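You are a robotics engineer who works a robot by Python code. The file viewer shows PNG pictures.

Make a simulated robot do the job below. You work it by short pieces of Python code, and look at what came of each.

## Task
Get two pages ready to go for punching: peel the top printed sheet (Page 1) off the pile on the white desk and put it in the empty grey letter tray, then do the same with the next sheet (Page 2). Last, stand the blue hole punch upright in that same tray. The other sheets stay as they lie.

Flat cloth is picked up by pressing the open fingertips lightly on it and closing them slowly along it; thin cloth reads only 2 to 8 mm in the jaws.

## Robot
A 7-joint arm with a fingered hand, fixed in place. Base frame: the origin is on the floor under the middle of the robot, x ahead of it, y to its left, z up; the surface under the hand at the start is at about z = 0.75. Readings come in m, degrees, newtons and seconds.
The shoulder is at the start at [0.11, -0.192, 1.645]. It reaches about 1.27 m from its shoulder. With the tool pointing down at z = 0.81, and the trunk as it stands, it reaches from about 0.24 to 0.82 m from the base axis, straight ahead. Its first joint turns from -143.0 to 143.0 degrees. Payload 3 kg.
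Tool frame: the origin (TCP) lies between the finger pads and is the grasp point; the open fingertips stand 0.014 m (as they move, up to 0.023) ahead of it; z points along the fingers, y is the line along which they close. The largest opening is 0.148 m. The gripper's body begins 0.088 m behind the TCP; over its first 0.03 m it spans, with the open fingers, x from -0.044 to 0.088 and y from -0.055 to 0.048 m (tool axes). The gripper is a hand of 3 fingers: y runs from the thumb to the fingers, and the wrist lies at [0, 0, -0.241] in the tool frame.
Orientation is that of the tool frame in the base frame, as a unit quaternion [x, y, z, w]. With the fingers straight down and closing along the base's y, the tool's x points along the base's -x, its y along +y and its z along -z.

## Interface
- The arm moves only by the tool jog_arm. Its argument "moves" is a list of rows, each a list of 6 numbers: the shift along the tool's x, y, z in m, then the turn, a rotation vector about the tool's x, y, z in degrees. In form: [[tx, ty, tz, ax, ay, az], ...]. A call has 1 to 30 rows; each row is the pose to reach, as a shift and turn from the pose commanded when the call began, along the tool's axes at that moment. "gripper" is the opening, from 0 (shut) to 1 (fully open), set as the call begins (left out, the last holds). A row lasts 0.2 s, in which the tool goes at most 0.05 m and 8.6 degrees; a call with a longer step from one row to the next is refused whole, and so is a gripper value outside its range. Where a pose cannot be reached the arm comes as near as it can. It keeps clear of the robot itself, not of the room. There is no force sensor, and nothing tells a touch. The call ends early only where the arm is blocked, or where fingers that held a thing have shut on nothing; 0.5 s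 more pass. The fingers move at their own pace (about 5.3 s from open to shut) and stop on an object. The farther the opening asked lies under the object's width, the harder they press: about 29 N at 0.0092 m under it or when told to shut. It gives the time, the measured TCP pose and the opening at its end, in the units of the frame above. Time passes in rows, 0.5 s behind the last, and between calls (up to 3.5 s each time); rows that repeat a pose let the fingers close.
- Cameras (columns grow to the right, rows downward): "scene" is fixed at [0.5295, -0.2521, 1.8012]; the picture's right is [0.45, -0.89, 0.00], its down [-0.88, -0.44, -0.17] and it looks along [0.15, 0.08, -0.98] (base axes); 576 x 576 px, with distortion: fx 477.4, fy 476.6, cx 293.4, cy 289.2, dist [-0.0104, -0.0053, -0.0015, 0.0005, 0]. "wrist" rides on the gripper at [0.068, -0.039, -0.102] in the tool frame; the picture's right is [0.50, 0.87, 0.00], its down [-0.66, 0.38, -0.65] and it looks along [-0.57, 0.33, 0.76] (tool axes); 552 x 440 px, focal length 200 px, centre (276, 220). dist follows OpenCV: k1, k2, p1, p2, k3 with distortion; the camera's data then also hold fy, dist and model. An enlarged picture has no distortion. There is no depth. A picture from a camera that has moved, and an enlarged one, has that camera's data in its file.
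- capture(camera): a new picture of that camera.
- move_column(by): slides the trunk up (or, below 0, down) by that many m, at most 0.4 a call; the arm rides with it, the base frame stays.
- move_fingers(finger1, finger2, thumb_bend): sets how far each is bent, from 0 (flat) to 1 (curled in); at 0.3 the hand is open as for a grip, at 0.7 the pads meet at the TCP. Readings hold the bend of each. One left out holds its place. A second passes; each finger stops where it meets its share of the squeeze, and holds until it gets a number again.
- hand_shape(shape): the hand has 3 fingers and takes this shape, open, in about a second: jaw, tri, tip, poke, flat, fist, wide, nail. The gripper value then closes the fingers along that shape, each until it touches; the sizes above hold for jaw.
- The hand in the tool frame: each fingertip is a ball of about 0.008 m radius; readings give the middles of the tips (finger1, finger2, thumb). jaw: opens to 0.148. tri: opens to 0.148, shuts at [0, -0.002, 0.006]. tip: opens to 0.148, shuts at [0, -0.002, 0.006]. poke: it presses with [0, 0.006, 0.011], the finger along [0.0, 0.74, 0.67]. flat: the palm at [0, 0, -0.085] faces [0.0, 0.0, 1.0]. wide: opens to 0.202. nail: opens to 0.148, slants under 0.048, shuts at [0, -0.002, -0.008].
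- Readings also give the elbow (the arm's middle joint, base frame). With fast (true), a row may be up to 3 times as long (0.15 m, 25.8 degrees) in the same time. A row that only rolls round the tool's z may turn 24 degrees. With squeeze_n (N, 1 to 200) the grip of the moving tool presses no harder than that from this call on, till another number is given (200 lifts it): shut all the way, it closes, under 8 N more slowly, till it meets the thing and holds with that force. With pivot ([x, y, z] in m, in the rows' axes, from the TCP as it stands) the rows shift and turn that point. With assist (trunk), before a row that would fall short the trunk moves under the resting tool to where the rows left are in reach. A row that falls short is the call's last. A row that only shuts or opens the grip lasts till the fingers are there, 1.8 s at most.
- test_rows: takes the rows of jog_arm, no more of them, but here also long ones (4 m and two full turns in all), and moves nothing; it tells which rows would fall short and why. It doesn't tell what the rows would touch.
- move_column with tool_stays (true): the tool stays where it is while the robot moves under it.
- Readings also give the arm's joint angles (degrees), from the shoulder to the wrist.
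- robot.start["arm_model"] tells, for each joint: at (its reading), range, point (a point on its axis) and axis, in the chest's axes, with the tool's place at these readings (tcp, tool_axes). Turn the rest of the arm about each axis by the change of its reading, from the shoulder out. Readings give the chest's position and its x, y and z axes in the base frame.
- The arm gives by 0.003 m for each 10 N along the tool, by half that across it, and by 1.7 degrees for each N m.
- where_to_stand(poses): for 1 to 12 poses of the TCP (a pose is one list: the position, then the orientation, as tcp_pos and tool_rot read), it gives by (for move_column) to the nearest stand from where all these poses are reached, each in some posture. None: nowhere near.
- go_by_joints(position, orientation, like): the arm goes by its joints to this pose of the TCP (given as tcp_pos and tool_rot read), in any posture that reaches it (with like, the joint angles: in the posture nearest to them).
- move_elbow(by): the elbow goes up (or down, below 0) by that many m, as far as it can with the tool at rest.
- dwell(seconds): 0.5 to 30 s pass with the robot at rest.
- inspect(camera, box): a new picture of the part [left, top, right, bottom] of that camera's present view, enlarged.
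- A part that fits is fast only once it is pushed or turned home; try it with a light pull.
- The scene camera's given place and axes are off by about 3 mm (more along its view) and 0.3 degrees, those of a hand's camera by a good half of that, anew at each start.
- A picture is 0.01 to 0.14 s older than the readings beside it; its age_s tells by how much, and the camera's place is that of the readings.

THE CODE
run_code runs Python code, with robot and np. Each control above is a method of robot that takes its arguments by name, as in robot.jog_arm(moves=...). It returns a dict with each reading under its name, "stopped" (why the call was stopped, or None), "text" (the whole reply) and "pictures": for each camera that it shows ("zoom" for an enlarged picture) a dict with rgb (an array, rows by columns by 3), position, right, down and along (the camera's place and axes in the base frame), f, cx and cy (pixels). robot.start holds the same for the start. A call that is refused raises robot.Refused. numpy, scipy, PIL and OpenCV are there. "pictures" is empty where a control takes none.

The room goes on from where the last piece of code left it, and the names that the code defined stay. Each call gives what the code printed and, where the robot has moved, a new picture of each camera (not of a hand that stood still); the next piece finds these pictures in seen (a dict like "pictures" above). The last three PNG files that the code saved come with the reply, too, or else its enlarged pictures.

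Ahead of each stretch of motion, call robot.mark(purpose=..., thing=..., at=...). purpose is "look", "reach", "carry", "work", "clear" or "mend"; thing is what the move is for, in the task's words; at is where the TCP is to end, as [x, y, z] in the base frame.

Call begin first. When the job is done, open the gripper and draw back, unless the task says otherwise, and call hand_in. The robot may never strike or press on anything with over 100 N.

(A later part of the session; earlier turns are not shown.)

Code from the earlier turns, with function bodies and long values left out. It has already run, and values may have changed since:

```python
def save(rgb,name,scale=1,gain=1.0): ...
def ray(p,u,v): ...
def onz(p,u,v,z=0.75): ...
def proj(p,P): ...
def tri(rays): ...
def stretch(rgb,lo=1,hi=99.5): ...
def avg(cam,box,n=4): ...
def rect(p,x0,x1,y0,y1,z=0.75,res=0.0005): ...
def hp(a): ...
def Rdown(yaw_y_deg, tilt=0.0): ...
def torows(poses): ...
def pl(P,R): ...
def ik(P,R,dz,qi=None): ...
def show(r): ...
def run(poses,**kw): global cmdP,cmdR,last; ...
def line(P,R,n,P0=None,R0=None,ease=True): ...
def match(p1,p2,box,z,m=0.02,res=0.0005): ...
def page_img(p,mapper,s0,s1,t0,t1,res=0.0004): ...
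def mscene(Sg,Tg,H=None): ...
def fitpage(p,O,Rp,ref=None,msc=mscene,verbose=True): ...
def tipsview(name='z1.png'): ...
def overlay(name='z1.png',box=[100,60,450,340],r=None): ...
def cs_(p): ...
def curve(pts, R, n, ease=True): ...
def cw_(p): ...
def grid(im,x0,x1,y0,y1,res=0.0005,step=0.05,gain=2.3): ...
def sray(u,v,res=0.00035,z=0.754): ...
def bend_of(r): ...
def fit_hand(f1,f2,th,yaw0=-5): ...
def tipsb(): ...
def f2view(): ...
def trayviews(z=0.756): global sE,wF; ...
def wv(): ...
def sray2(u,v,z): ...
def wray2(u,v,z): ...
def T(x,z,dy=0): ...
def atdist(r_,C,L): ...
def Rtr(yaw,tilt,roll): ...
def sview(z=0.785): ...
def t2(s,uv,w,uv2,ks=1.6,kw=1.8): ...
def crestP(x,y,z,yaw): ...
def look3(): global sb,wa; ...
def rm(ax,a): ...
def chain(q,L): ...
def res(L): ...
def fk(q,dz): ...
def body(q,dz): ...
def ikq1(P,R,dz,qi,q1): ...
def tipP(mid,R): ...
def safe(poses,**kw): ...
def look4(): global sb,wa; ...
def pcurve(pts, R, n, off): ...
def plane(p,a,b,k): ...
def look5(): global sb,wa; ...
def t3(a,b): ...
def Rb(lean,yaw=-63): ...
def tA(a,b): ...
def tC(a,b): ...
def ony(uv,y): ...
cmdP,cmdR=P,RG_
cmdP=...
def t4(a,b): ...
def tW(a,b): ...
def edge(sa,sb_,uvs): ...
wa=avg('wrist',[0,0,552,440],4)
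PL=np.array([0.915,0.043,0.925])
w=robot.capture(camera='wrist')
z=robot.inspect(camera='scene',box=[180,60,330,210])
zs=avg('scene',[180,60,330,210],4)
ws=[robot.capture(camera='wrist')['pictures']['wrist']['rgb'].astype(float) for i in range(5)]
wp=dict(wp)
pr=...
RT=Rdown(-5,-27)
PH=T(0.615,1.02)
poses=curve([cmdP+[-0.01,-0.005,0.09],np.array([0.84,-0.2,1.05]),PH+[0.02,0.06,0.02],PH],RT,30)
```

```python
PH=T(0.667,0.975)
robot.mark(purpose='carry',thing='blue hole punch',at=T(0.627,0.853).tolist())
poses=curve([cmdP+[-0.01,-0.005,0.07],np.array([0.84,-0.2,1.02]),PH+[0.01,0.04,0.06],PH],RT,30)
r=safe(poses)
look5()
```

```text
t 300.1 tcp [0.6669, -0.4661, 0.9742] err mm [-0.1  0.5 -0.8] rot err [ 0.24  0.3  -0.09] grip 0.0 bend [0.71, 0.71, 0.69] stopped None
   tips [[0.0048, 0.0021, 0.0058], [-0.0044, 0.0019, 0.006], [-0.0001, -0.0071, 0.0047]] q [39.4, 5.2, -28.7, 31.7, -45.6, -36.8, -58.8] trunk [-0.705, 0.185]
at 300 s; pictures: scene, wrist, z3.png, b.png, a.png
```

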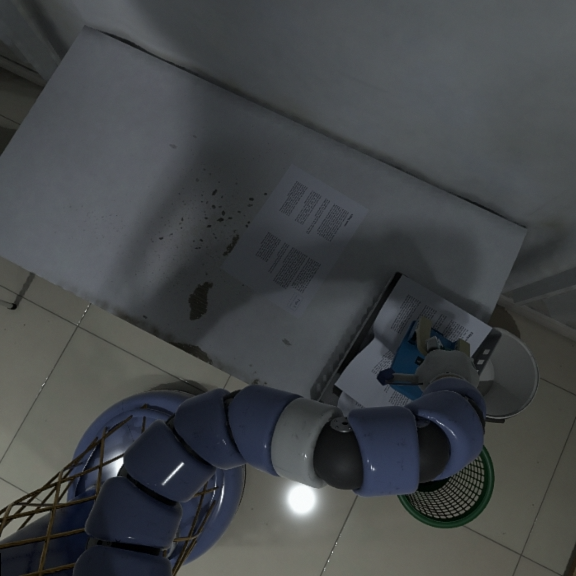

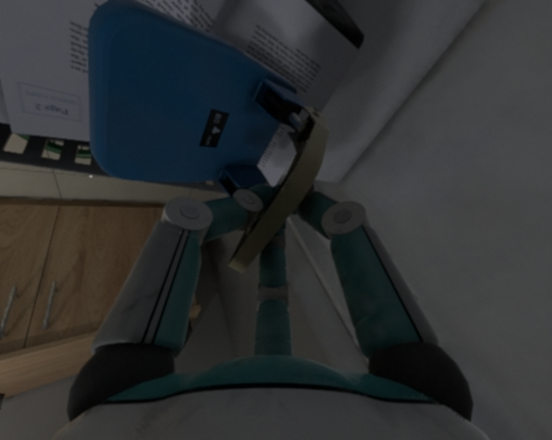

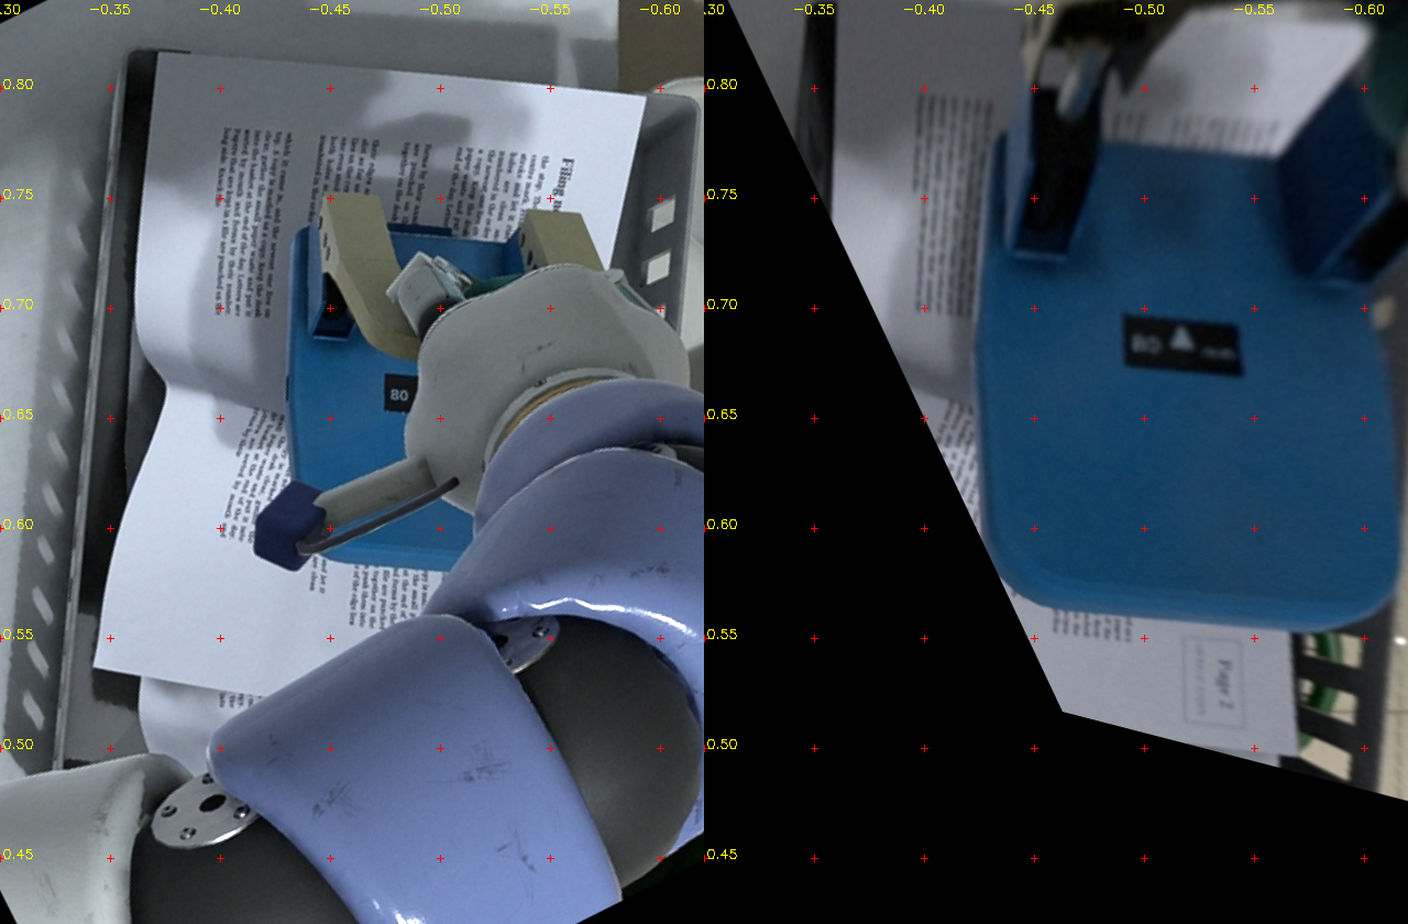

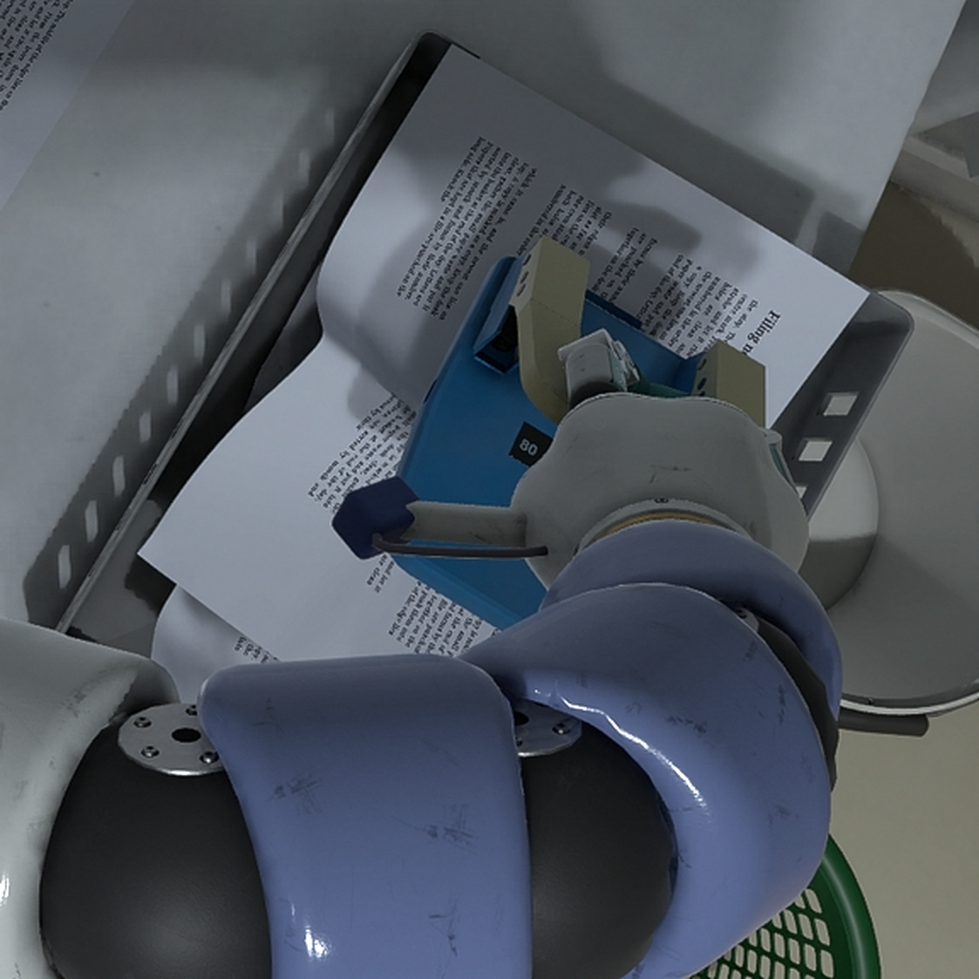

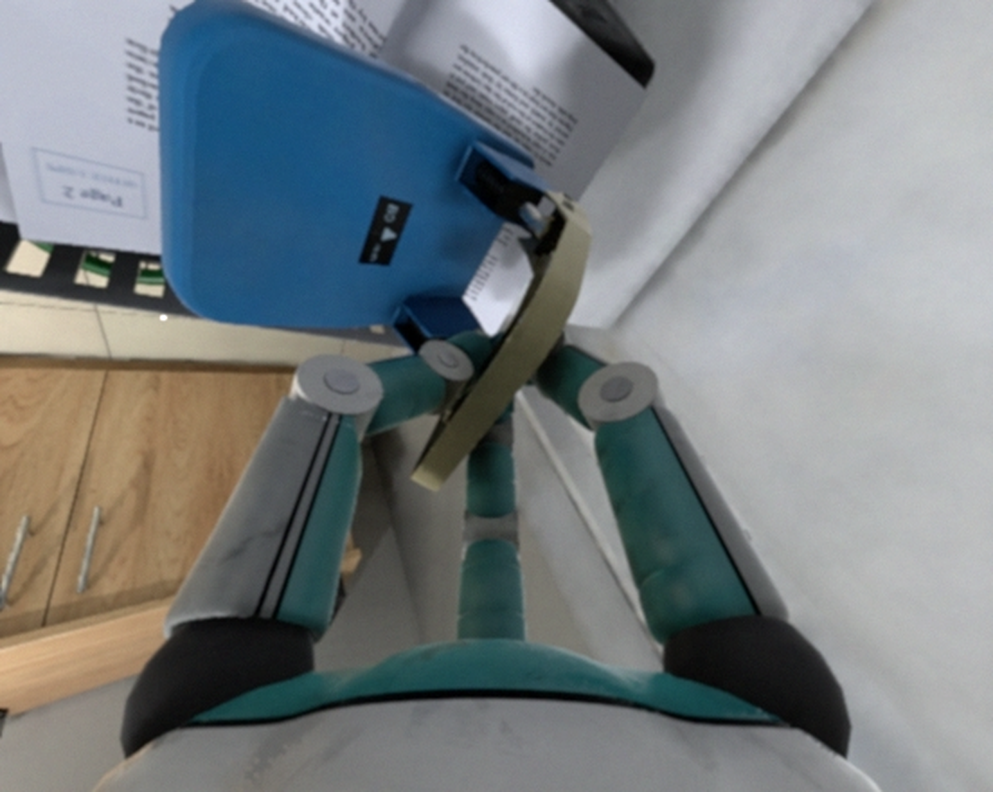

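```python
r=safe(curve([T(0.667,0.93),T(0.661,0.89)],RT,12))
look5()
```

```text
t 302.8 tcp [0.6611, -0.4653, 0.8919] err mm [0.1 0.8 1.9] rot err [ 0.24  0.3  -0.09] grip 0.0 bend [0.71, 0.71, 0.69] stopped None
   tips [[0.0048, 0.0021, 0.0058], [-0.0044, 0.0019, 0.006], [-0.0001, -0.0071, 0.0047]] q [47.2, 2.5, -29.7, 28.9, -40.4, -32.5, -59.8] trunk [-0.705, 0.185]
at 303 s; pictures: scene, wrist, z3.png, b.png, a.png
```

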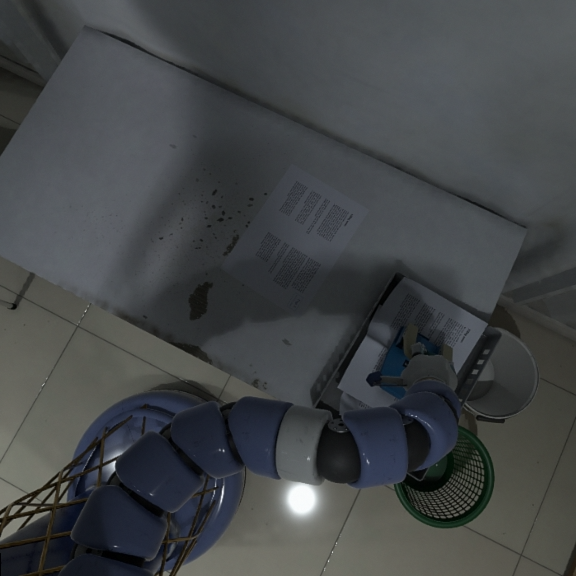

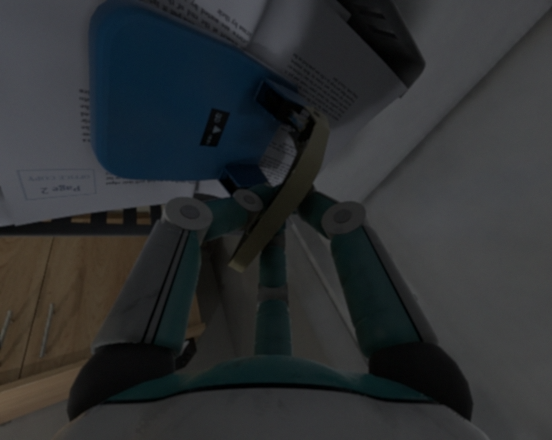

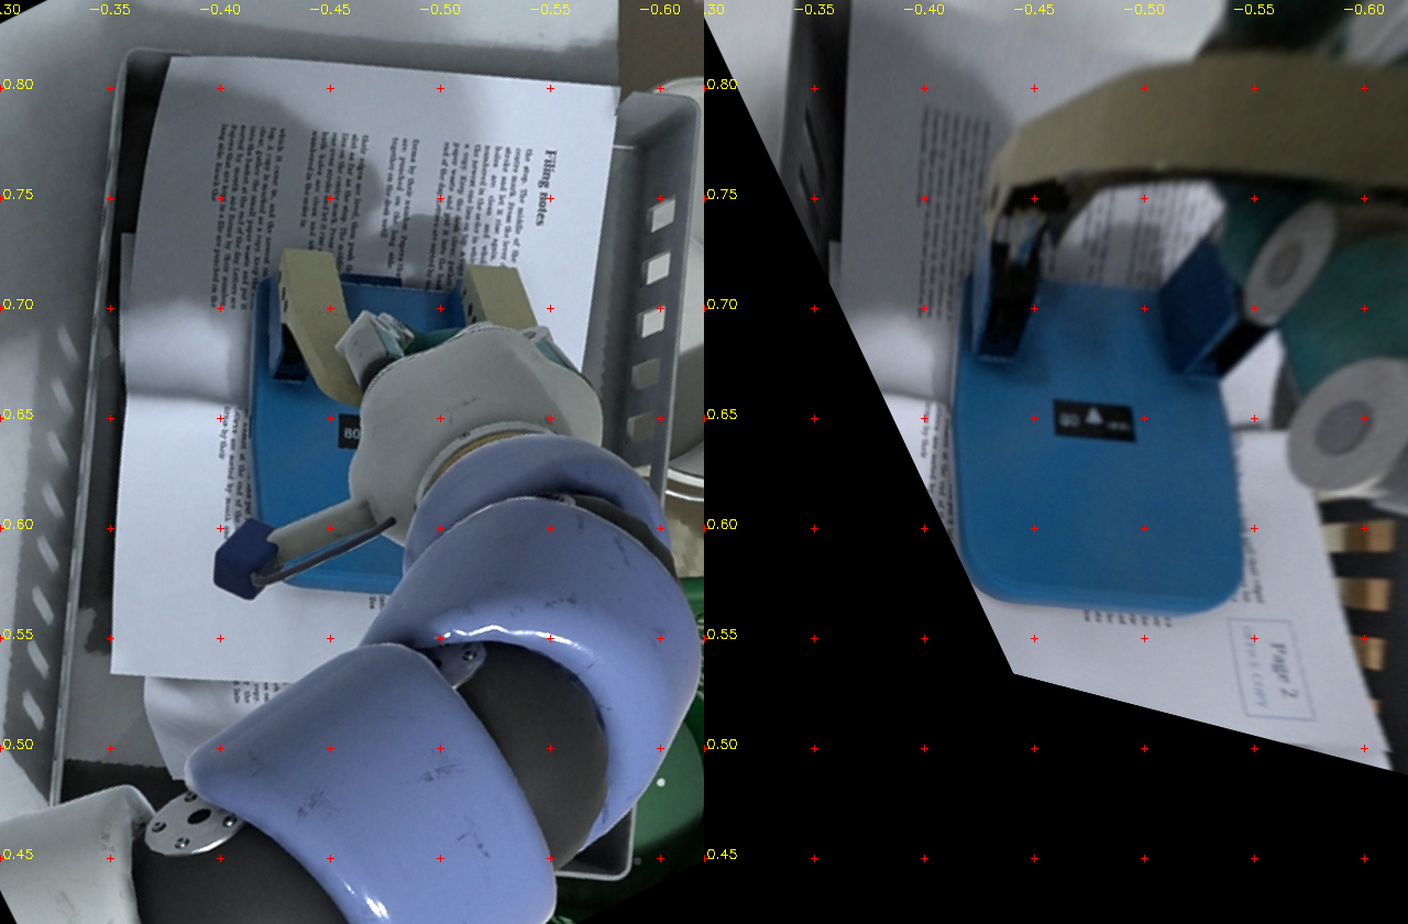

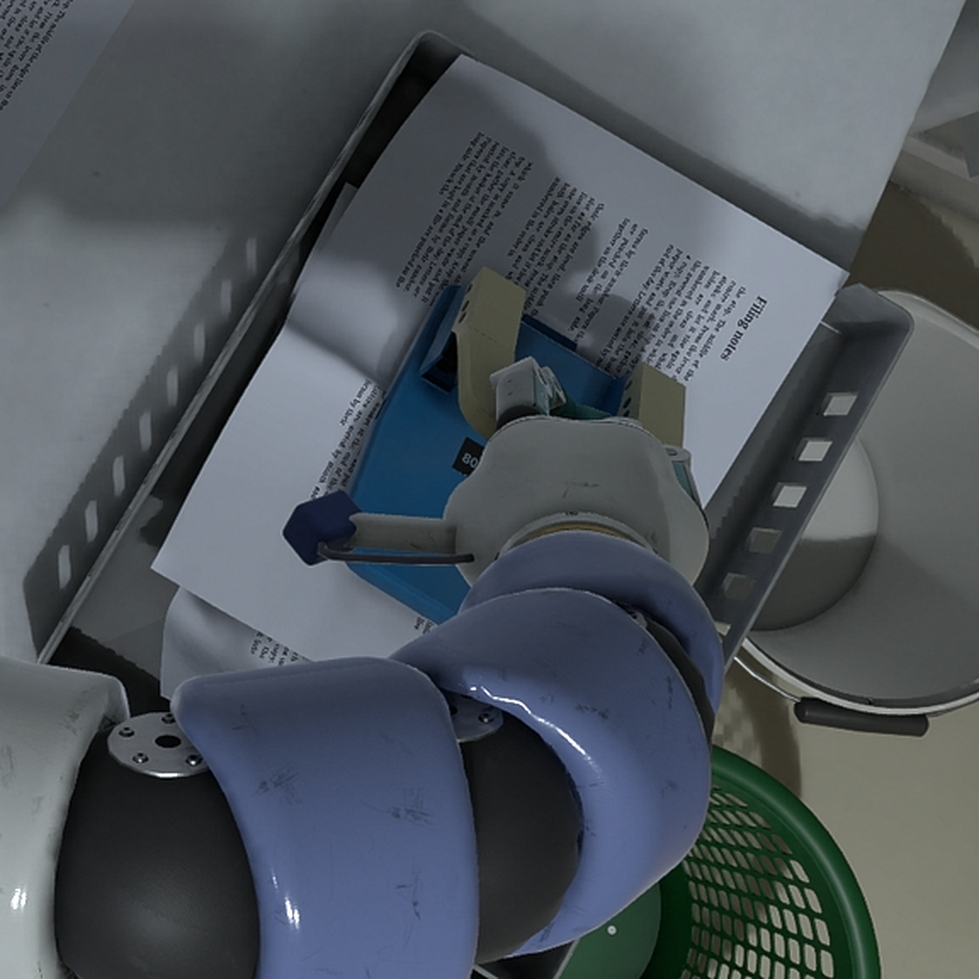

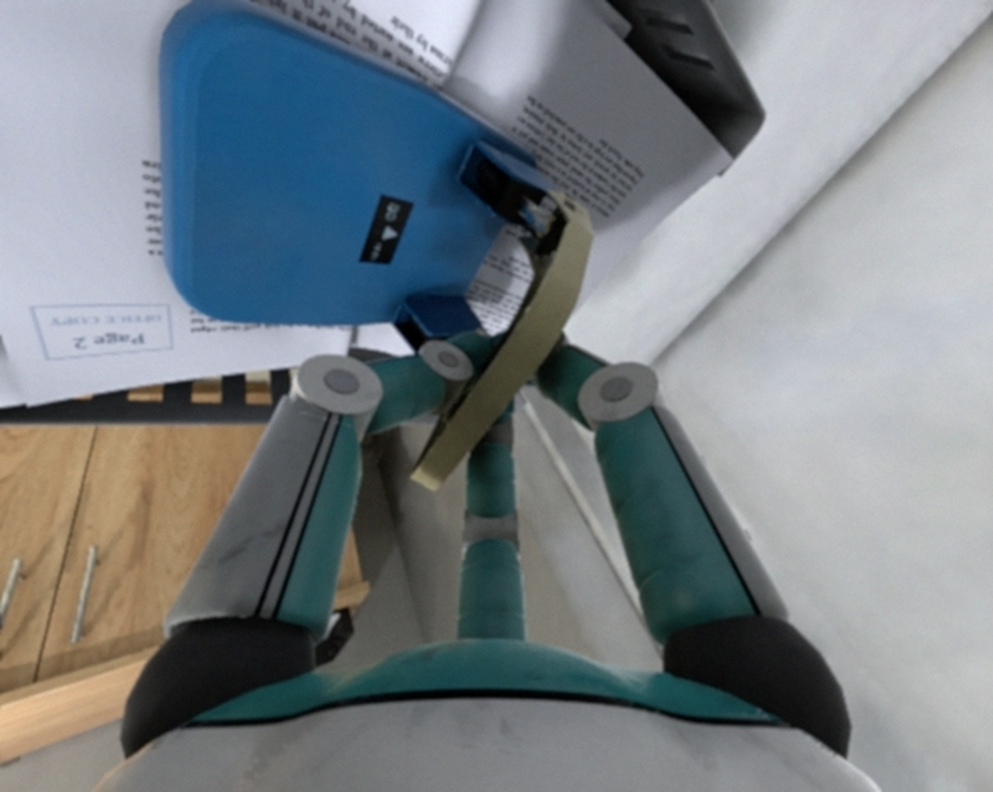

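```python
r=safe(curve([T(0.659,0.876),T(0.638,0.869),T(0.620,0.854)],RT,12))
look5()
```

```text
t 306.2 tcp [0.6201, -0.4624, 0.8556] err mm [0.1 0.1 1.6] rot err [ 0.17  0.2  -0.04] grip 0.0 bend [0.71, 0.71, 0.69] stopped None
   tips [[0.0048, 0.0021, 0.0058], [-0.0044, 0.0019, 0.006], [-0.0001, -0.0071, 0.0047]] q [48.4, 0.6, -28.6, 29.8, -36.3, -32.1, -63.7] trunk [-0.705, 0.185]
at 306 s; pictures: scene, wrist, z3.png, b.png, a.png
```

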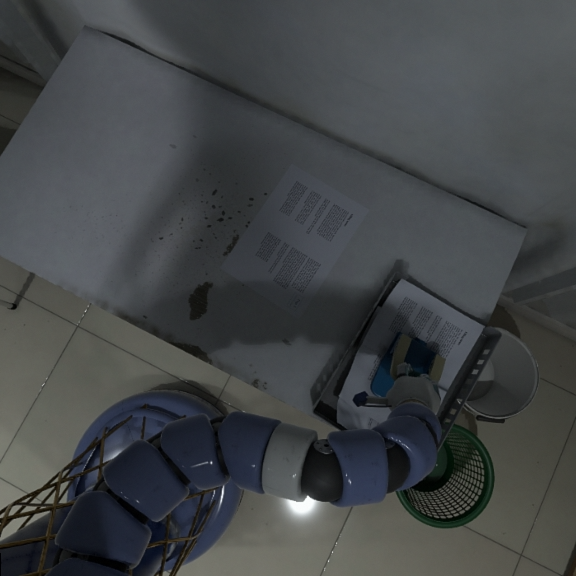

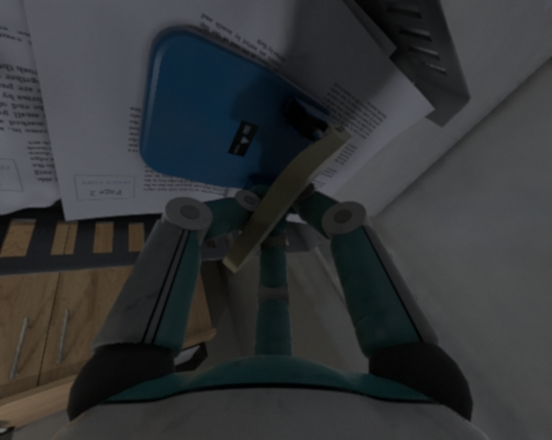

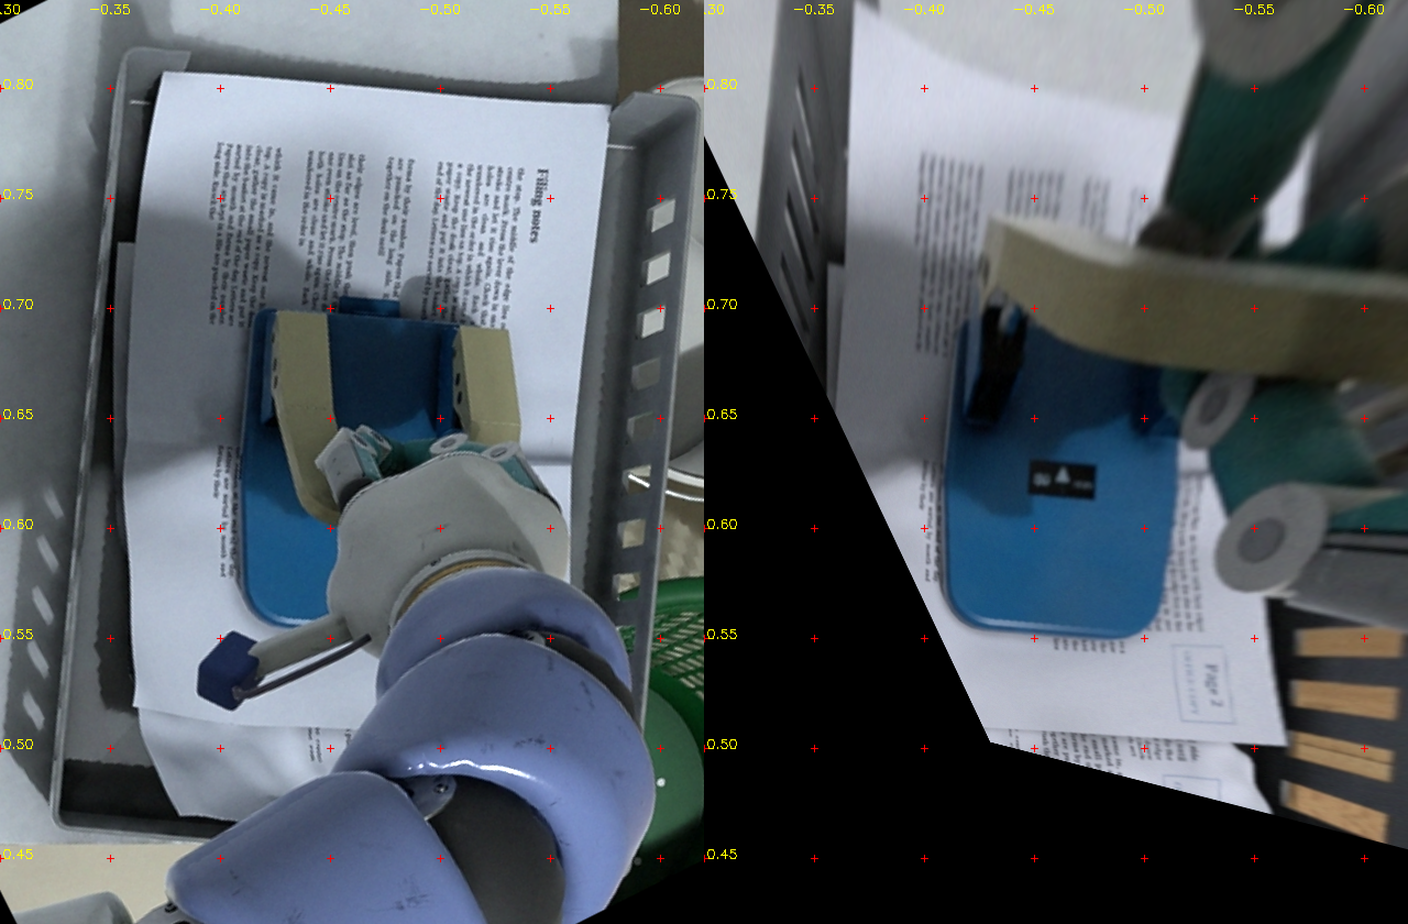

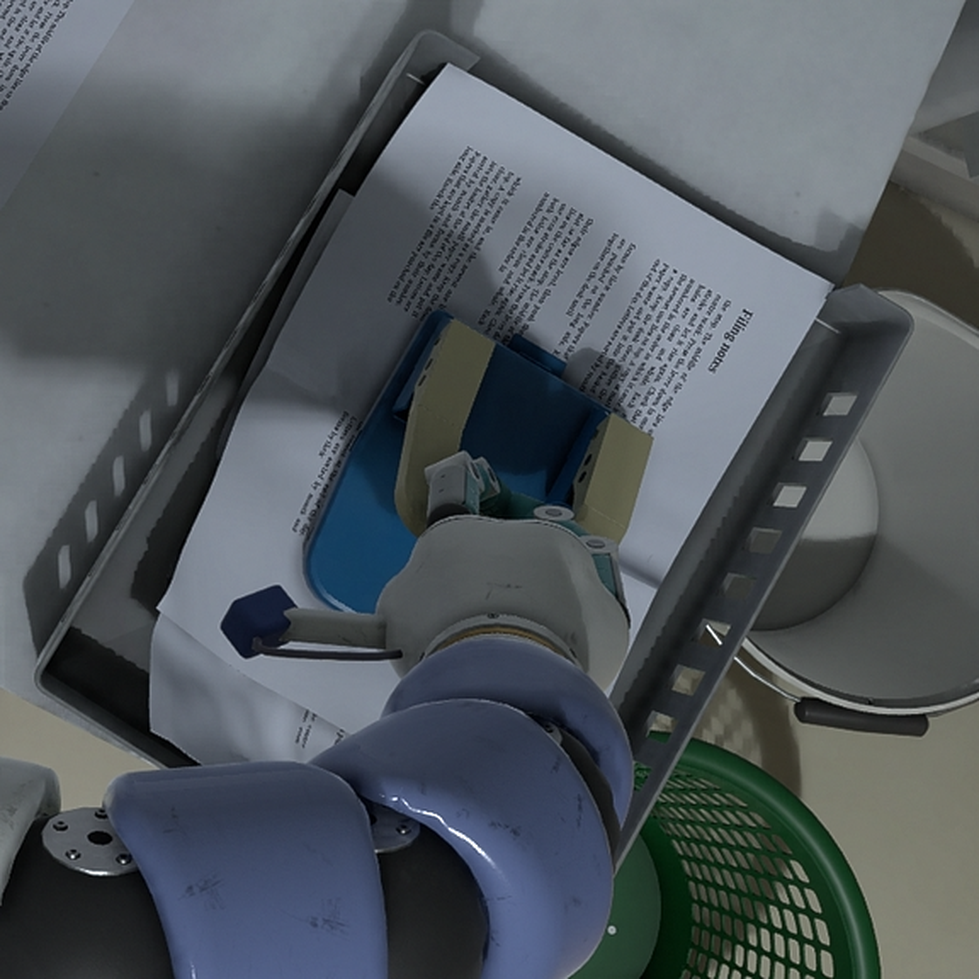

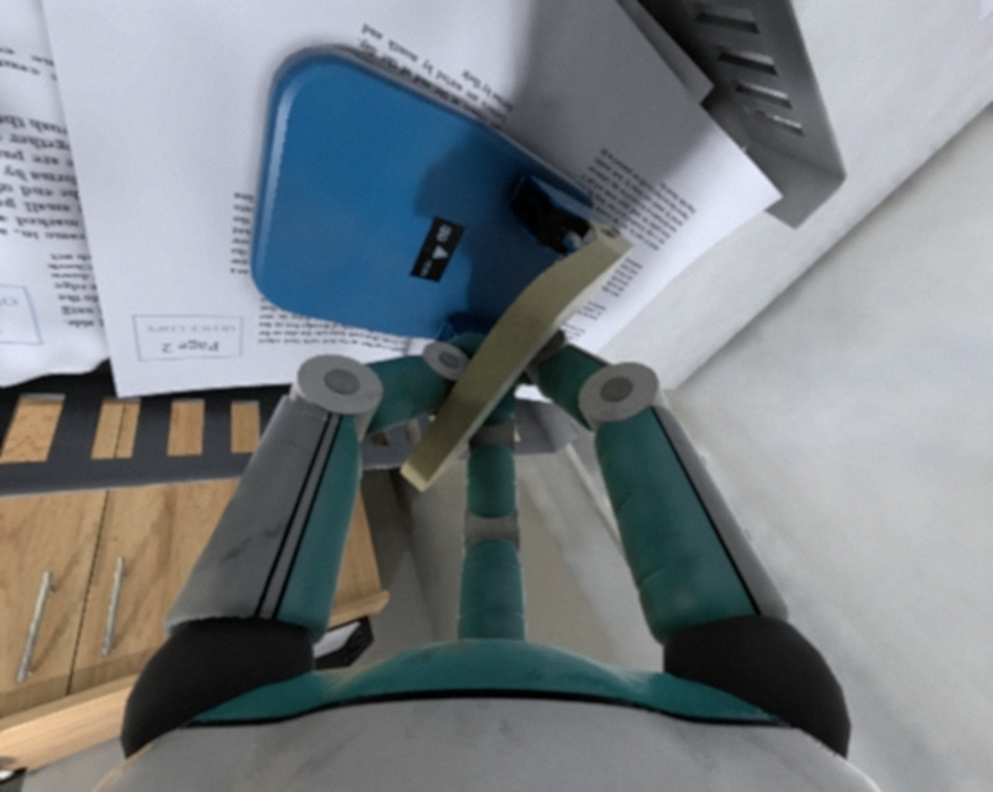

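```python
a0=wa
r=safe(line(T(0.620,0.8495),RT,2))
robot.mark(purpose='clear',thing='blue hole punch',at=[0.58,-0.30,1.05])
r=robot.move_fingers(finger1=0.67,finger2=0.67,thumb_bend=0.4);last=r;show(r)
look5()
```

```text
t 307.1 tcp [0.6198, -0.4635, 0.8519] err mm [-0.2 -1.   2.4] rot err [ 0.17  0.04 -0.08] grip 0.0 bend [0.71, 0.71, 0.69] stopped None
   tips [[0.0048, 0.0021, 0.0058], [-0.0044, 0.0019, 0.006], [0.0, -0.0068, 0.0034]] q [48.7, 0.5, -28.5, 29.7, -36.0, -31.9, -63.7] trunk [-0.705, 0.185]
t 309.3 tcp [0.62, -0.4625, 0.8496] err mm [ 0.  -0.   0.1] rot err [ 0.24  0.3  -0.09] grip 0.0555 bend [0.67, 0.67, 0.43] stopped None
   tips [[0.0106, 0.0065, 0.0064], [-0.0105, 0.0063, 0.0056], [0.0002, -0.063, 0.006]] q [49.0, 0.5, -28.4, 29.5, -35.8, -31.8, -63.6] trunk [-0.705, 0.185]
at 309 s; pictures: scene, wrist, z3.png, b.png, a.png
```

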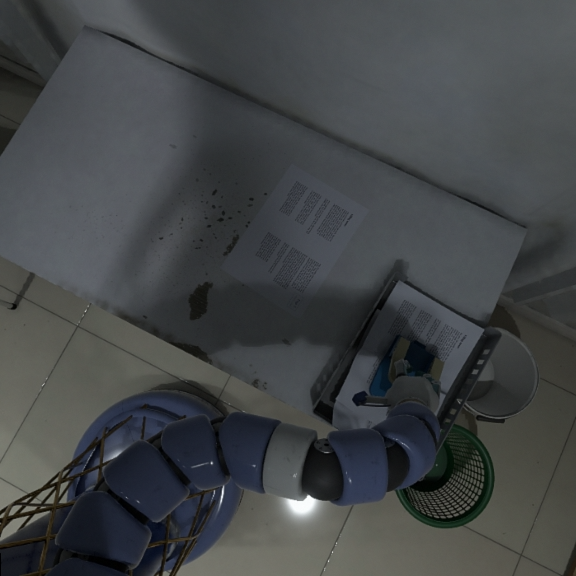

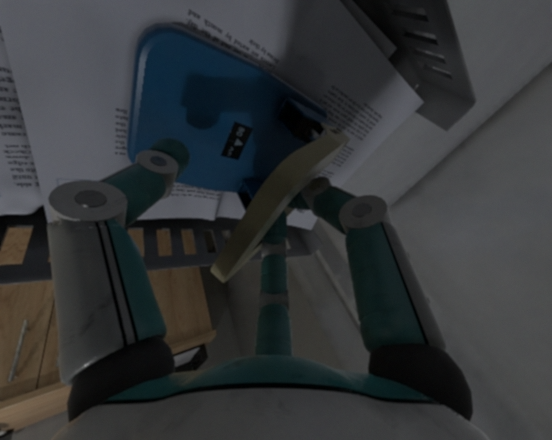

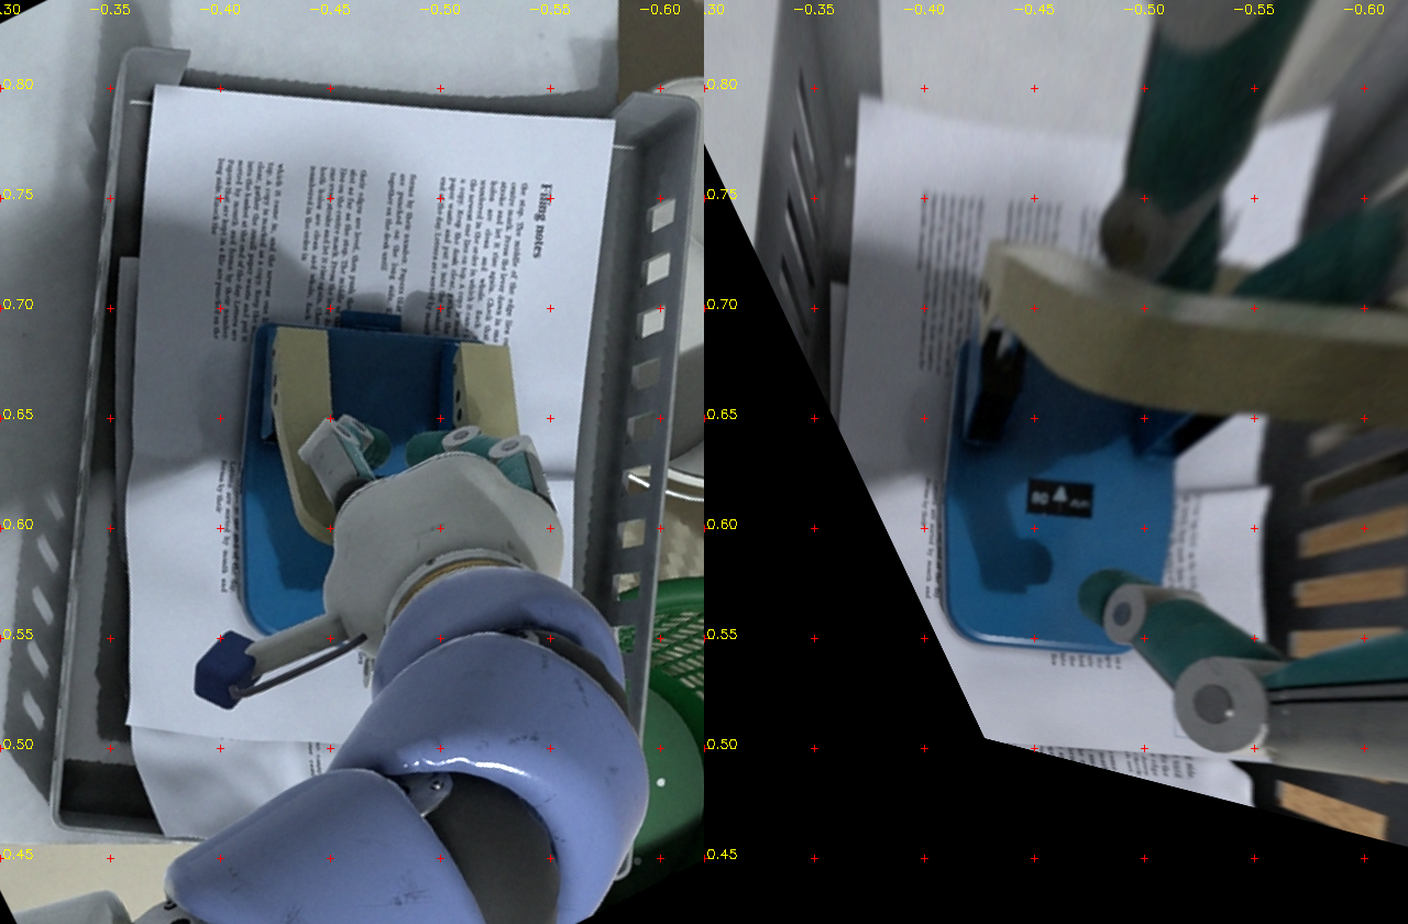

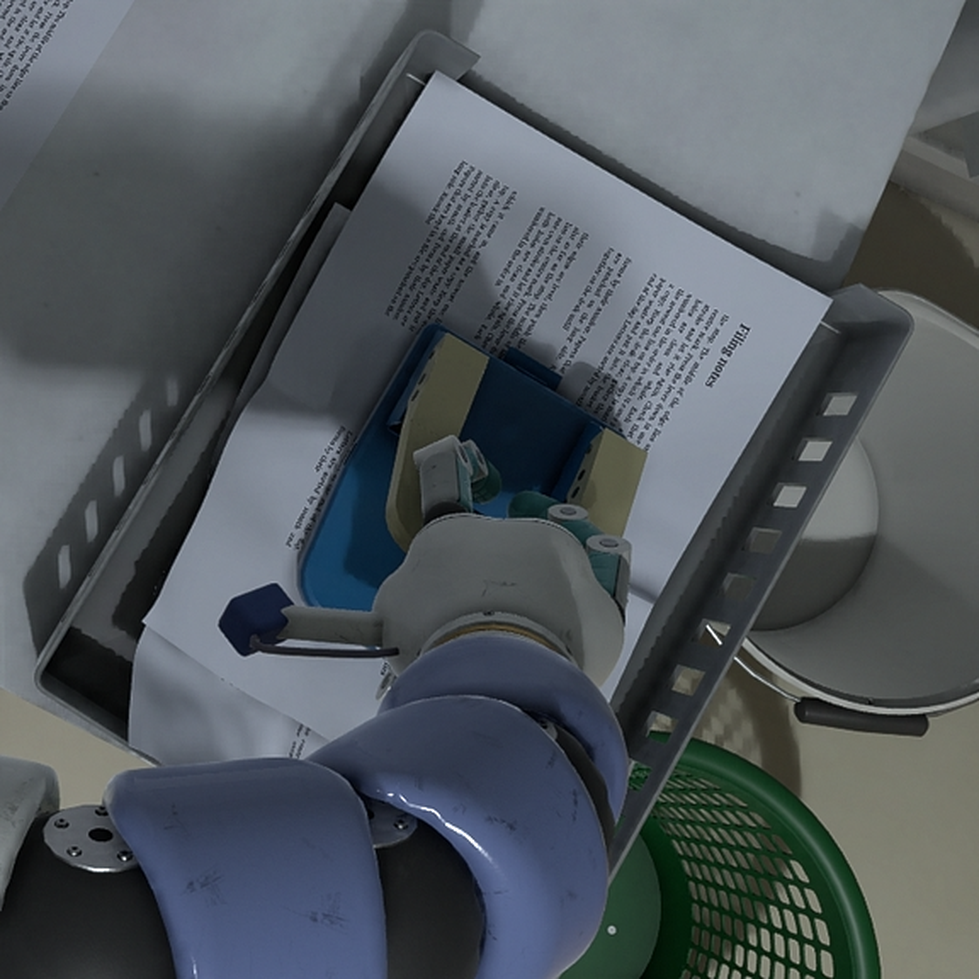

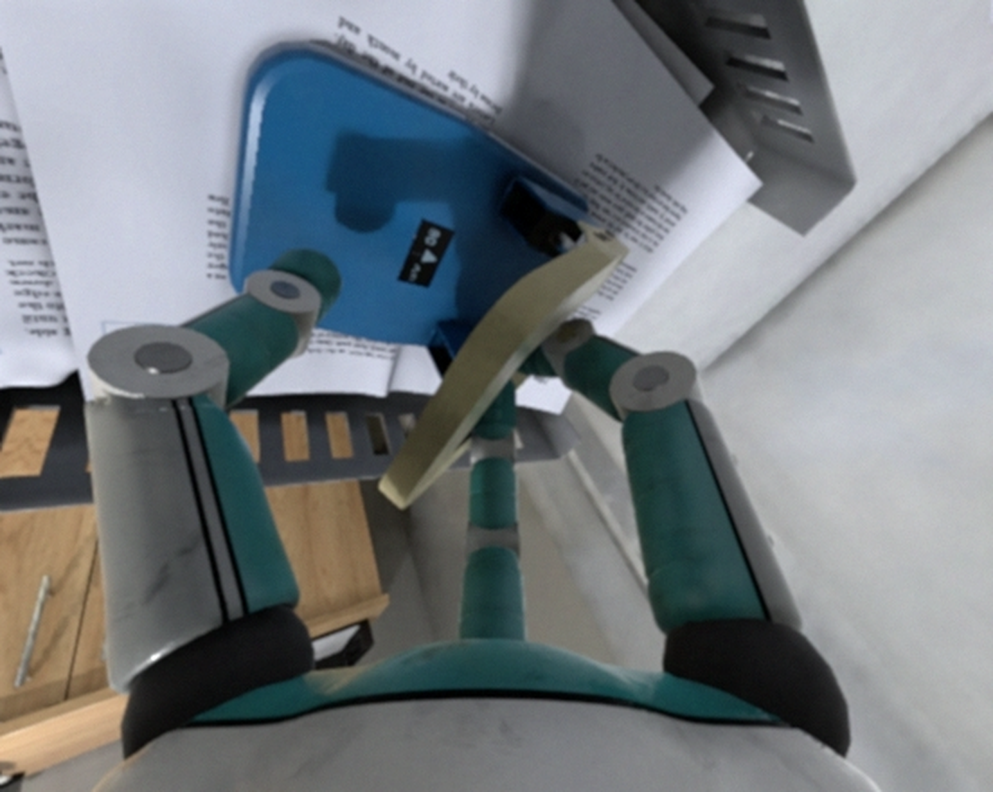

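```python
P1=cmdP+cmdR.apply([0,0.008,-0.012]);P2=cmdP+cmdR.apply([0,0.010,-0.045]);P3=cmdP+cmdR.apply([0,0.016,-0.09])
PE=np.array([0.56,-0.22,1.03]);RE=Rdown(-5,-10)
print(P3)
print(robot.test_rows(moves=torows([(P2,RT),(P3,RT),(P3+[0,0.03,0.06],RT),(PE,RE)]))['text'])
robot.mark(purpose='clear',thing='blue hole punch',at=PE.tolist())
r=safe(curve([P1,P2,P3],RT,7))
look5()
```

```text
[ 0.5935 -0.4602  0.937 ]
would fall short: row 4 (row 4: joint 3, 4 at its end (1 is at the shoulder); short by 0.174 m and 13.0 degrees; the last pose is in reach with the trunk moved by 0.1 m; with assist the robot looks for a place from which the rows are in reach)
fingertips at the last pose, as now bent (base frame): [[0.569, -0.21, 1.025], [0.566, -0.232, 1.025], [0.499, -0.215, 1.013]]
t 311.7 tcp [0.5941, -0.461, 0.9363] err mm [ 0.6 -0.8 -0.7] rot err [ 0.07 -0.05 -0.01] grip 0.0553 bend [0.67, 0.67, 0.43] stopped None
   tips [[0.0116, 0.0068, 0.0056], [-0.0105, 0.0063, 0.0056], [0.0002, -0.063, 0.006]] q [37.9, 2.3, -30.2, 34.5, -46.5, -36.3, -68.2] trunk [-0.705, 0.185]
at 312 s; pictures: scene, wrist, z3.png, b.png, a.png
```

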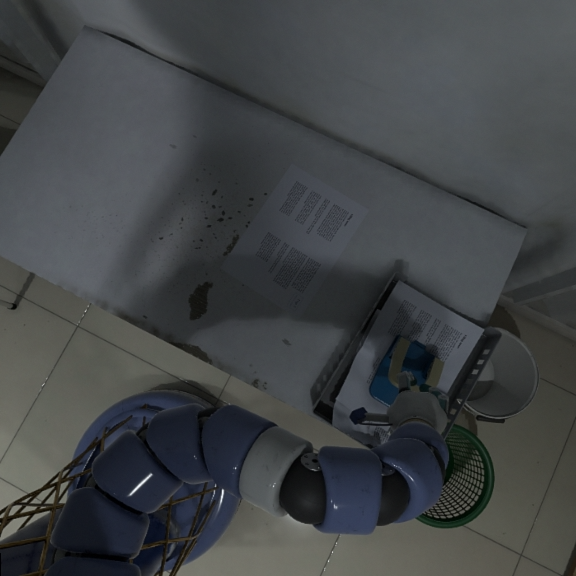

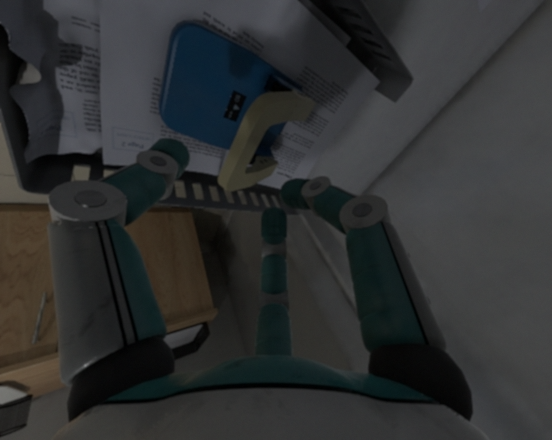

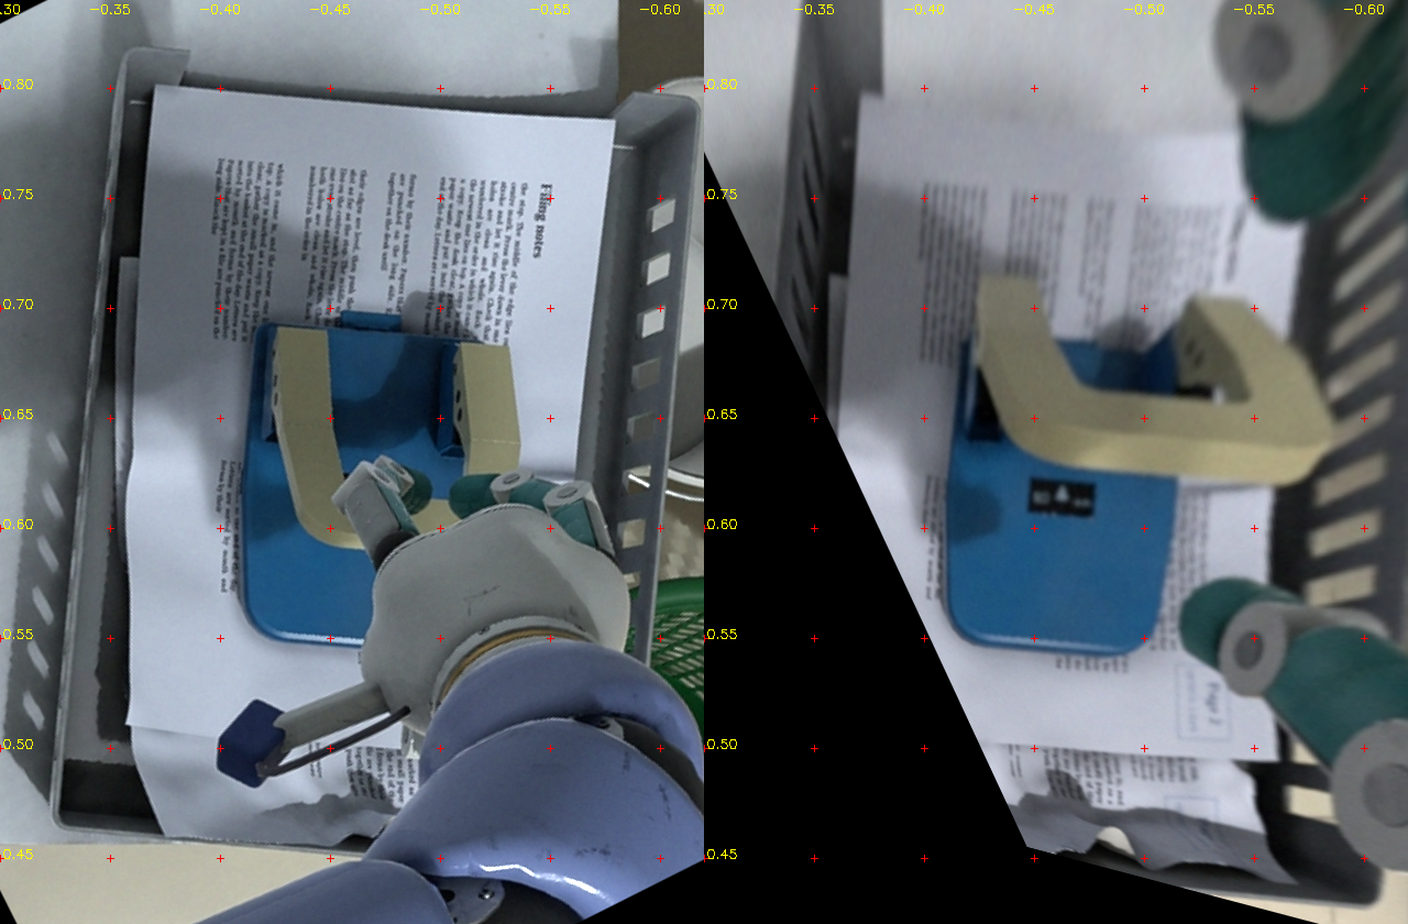

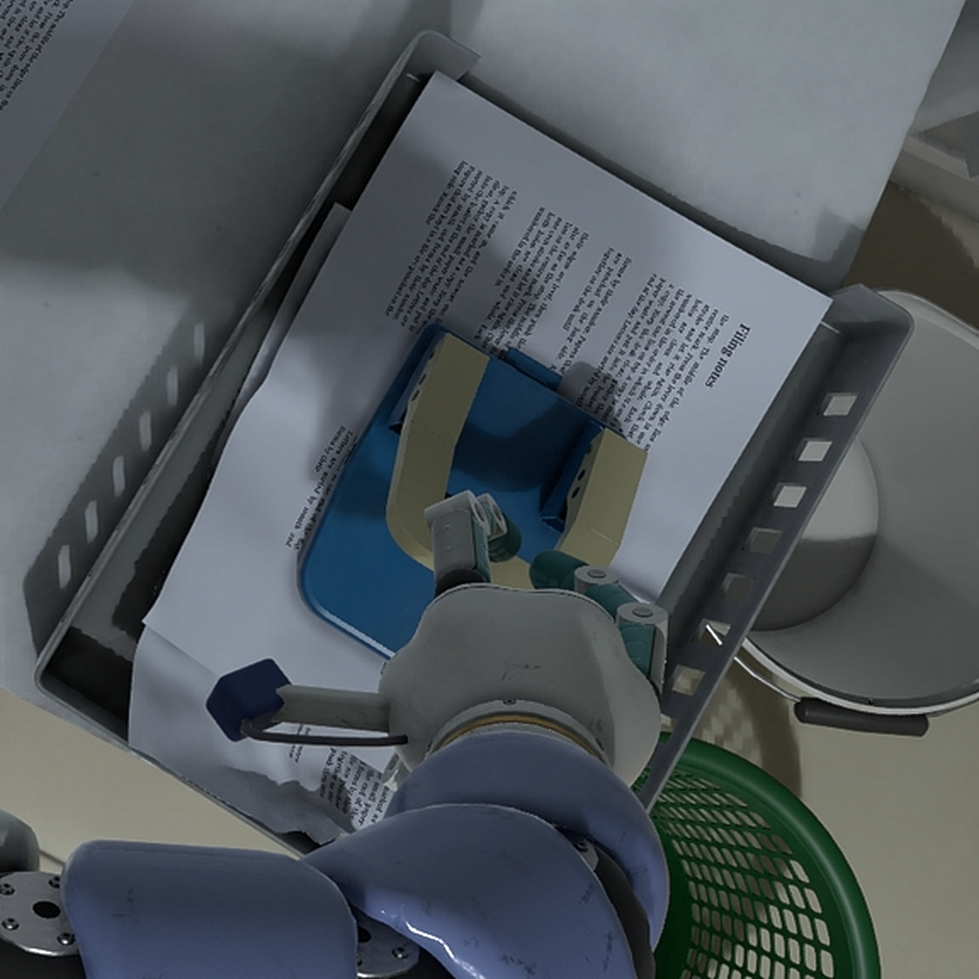

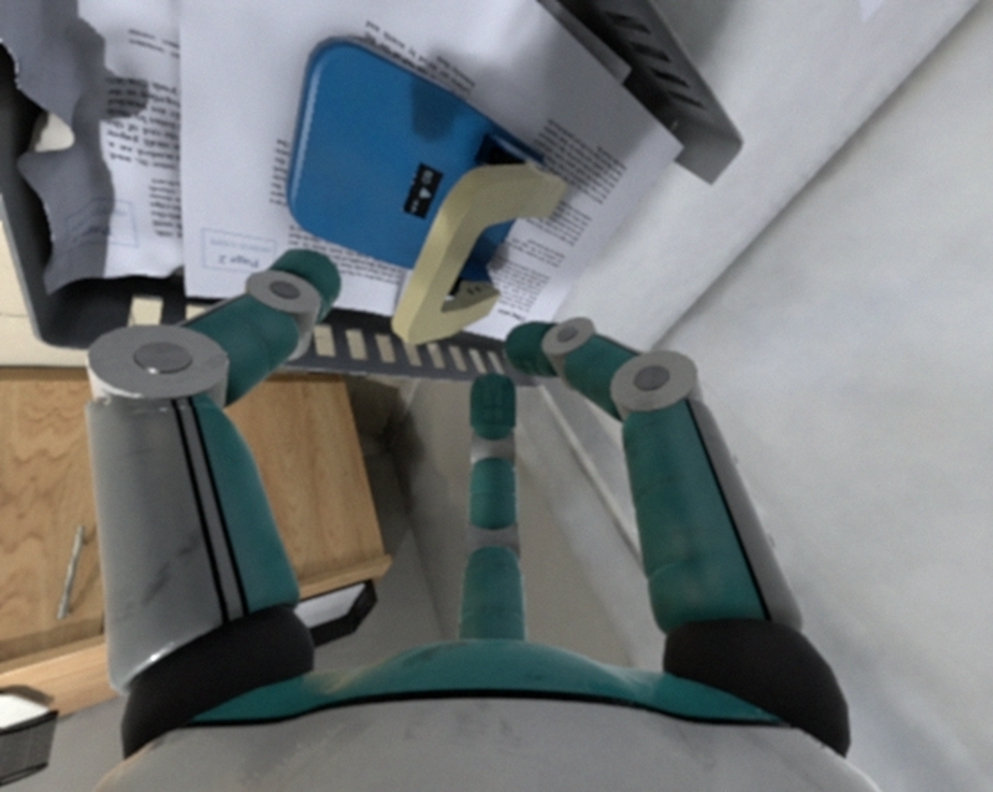

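```python
s0=robot.start['pictures']['scene']['rgb'].astype(float)
s1=np.mean([robot.capture(camera='scene')['pictures']['scene']['rgb'].astype(float) for i in range(4)],0)
cr=lambda a:a[140:500,200:545]
save(np.concatenate([cr(s0),cr(s1)],1),'cmp.png',2.2,1.8)
ov=np.stack([cr(s0).mean(2),cr(s1).mean(2),cr(s1).mean(2)],2);save(ov,'ov.png',2.8,1.8)
for PE,RE in [(np.array([0.68,-0.27,1.04]),RT),(np.array([0.72,-0.22,1.04]),RT),(np.array([0.65,-0.27,1.05]),RT)]:
    poses=curve([cmdP+[0,0,0.07],cmdP+[0.04,0.08,0.11],PE],RE,12)
    print(PE,robot.test_rows(moves=torows(poses))['text'])
```

```text
[ 0.68 -0.27  1.04] every row is in reach
fingertips at the last pose, as now bent (base frame): [[0.69, -0.259, 1.038], [0.687, -0.282, 1.037], [0.627, -0.265, 1.006]]
[ 0.72 -0.22  1.04] every row is in reach
fingertips at the last pose, as now bent (base frame): [[0.73, -0.209, 1.038], [0.727, -0.232, 1.037], [0.667, -0.215, 1.006]]
[ 0.65 -0.27  1.05] would fall short: row 6, 7, 8, 9, 10, 11, 12 (row 6: joint 3, 4 at its end (1 is at the shoulder); short by 0.008 m and 1.0 degrees; the last pose is in reach with the trunk moved by 0.05 m; with assist the robot looks for a place from which the rows are in reach)
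fingertips at the last pose, as now bent (base frame): [[0.66, -0.259, 1.048], [0.657, -0.282, 1.047], [0.597, -0.265, 1.016]]
at 312 s; pictures: scene, wrist, cmp.png, ov.png
```

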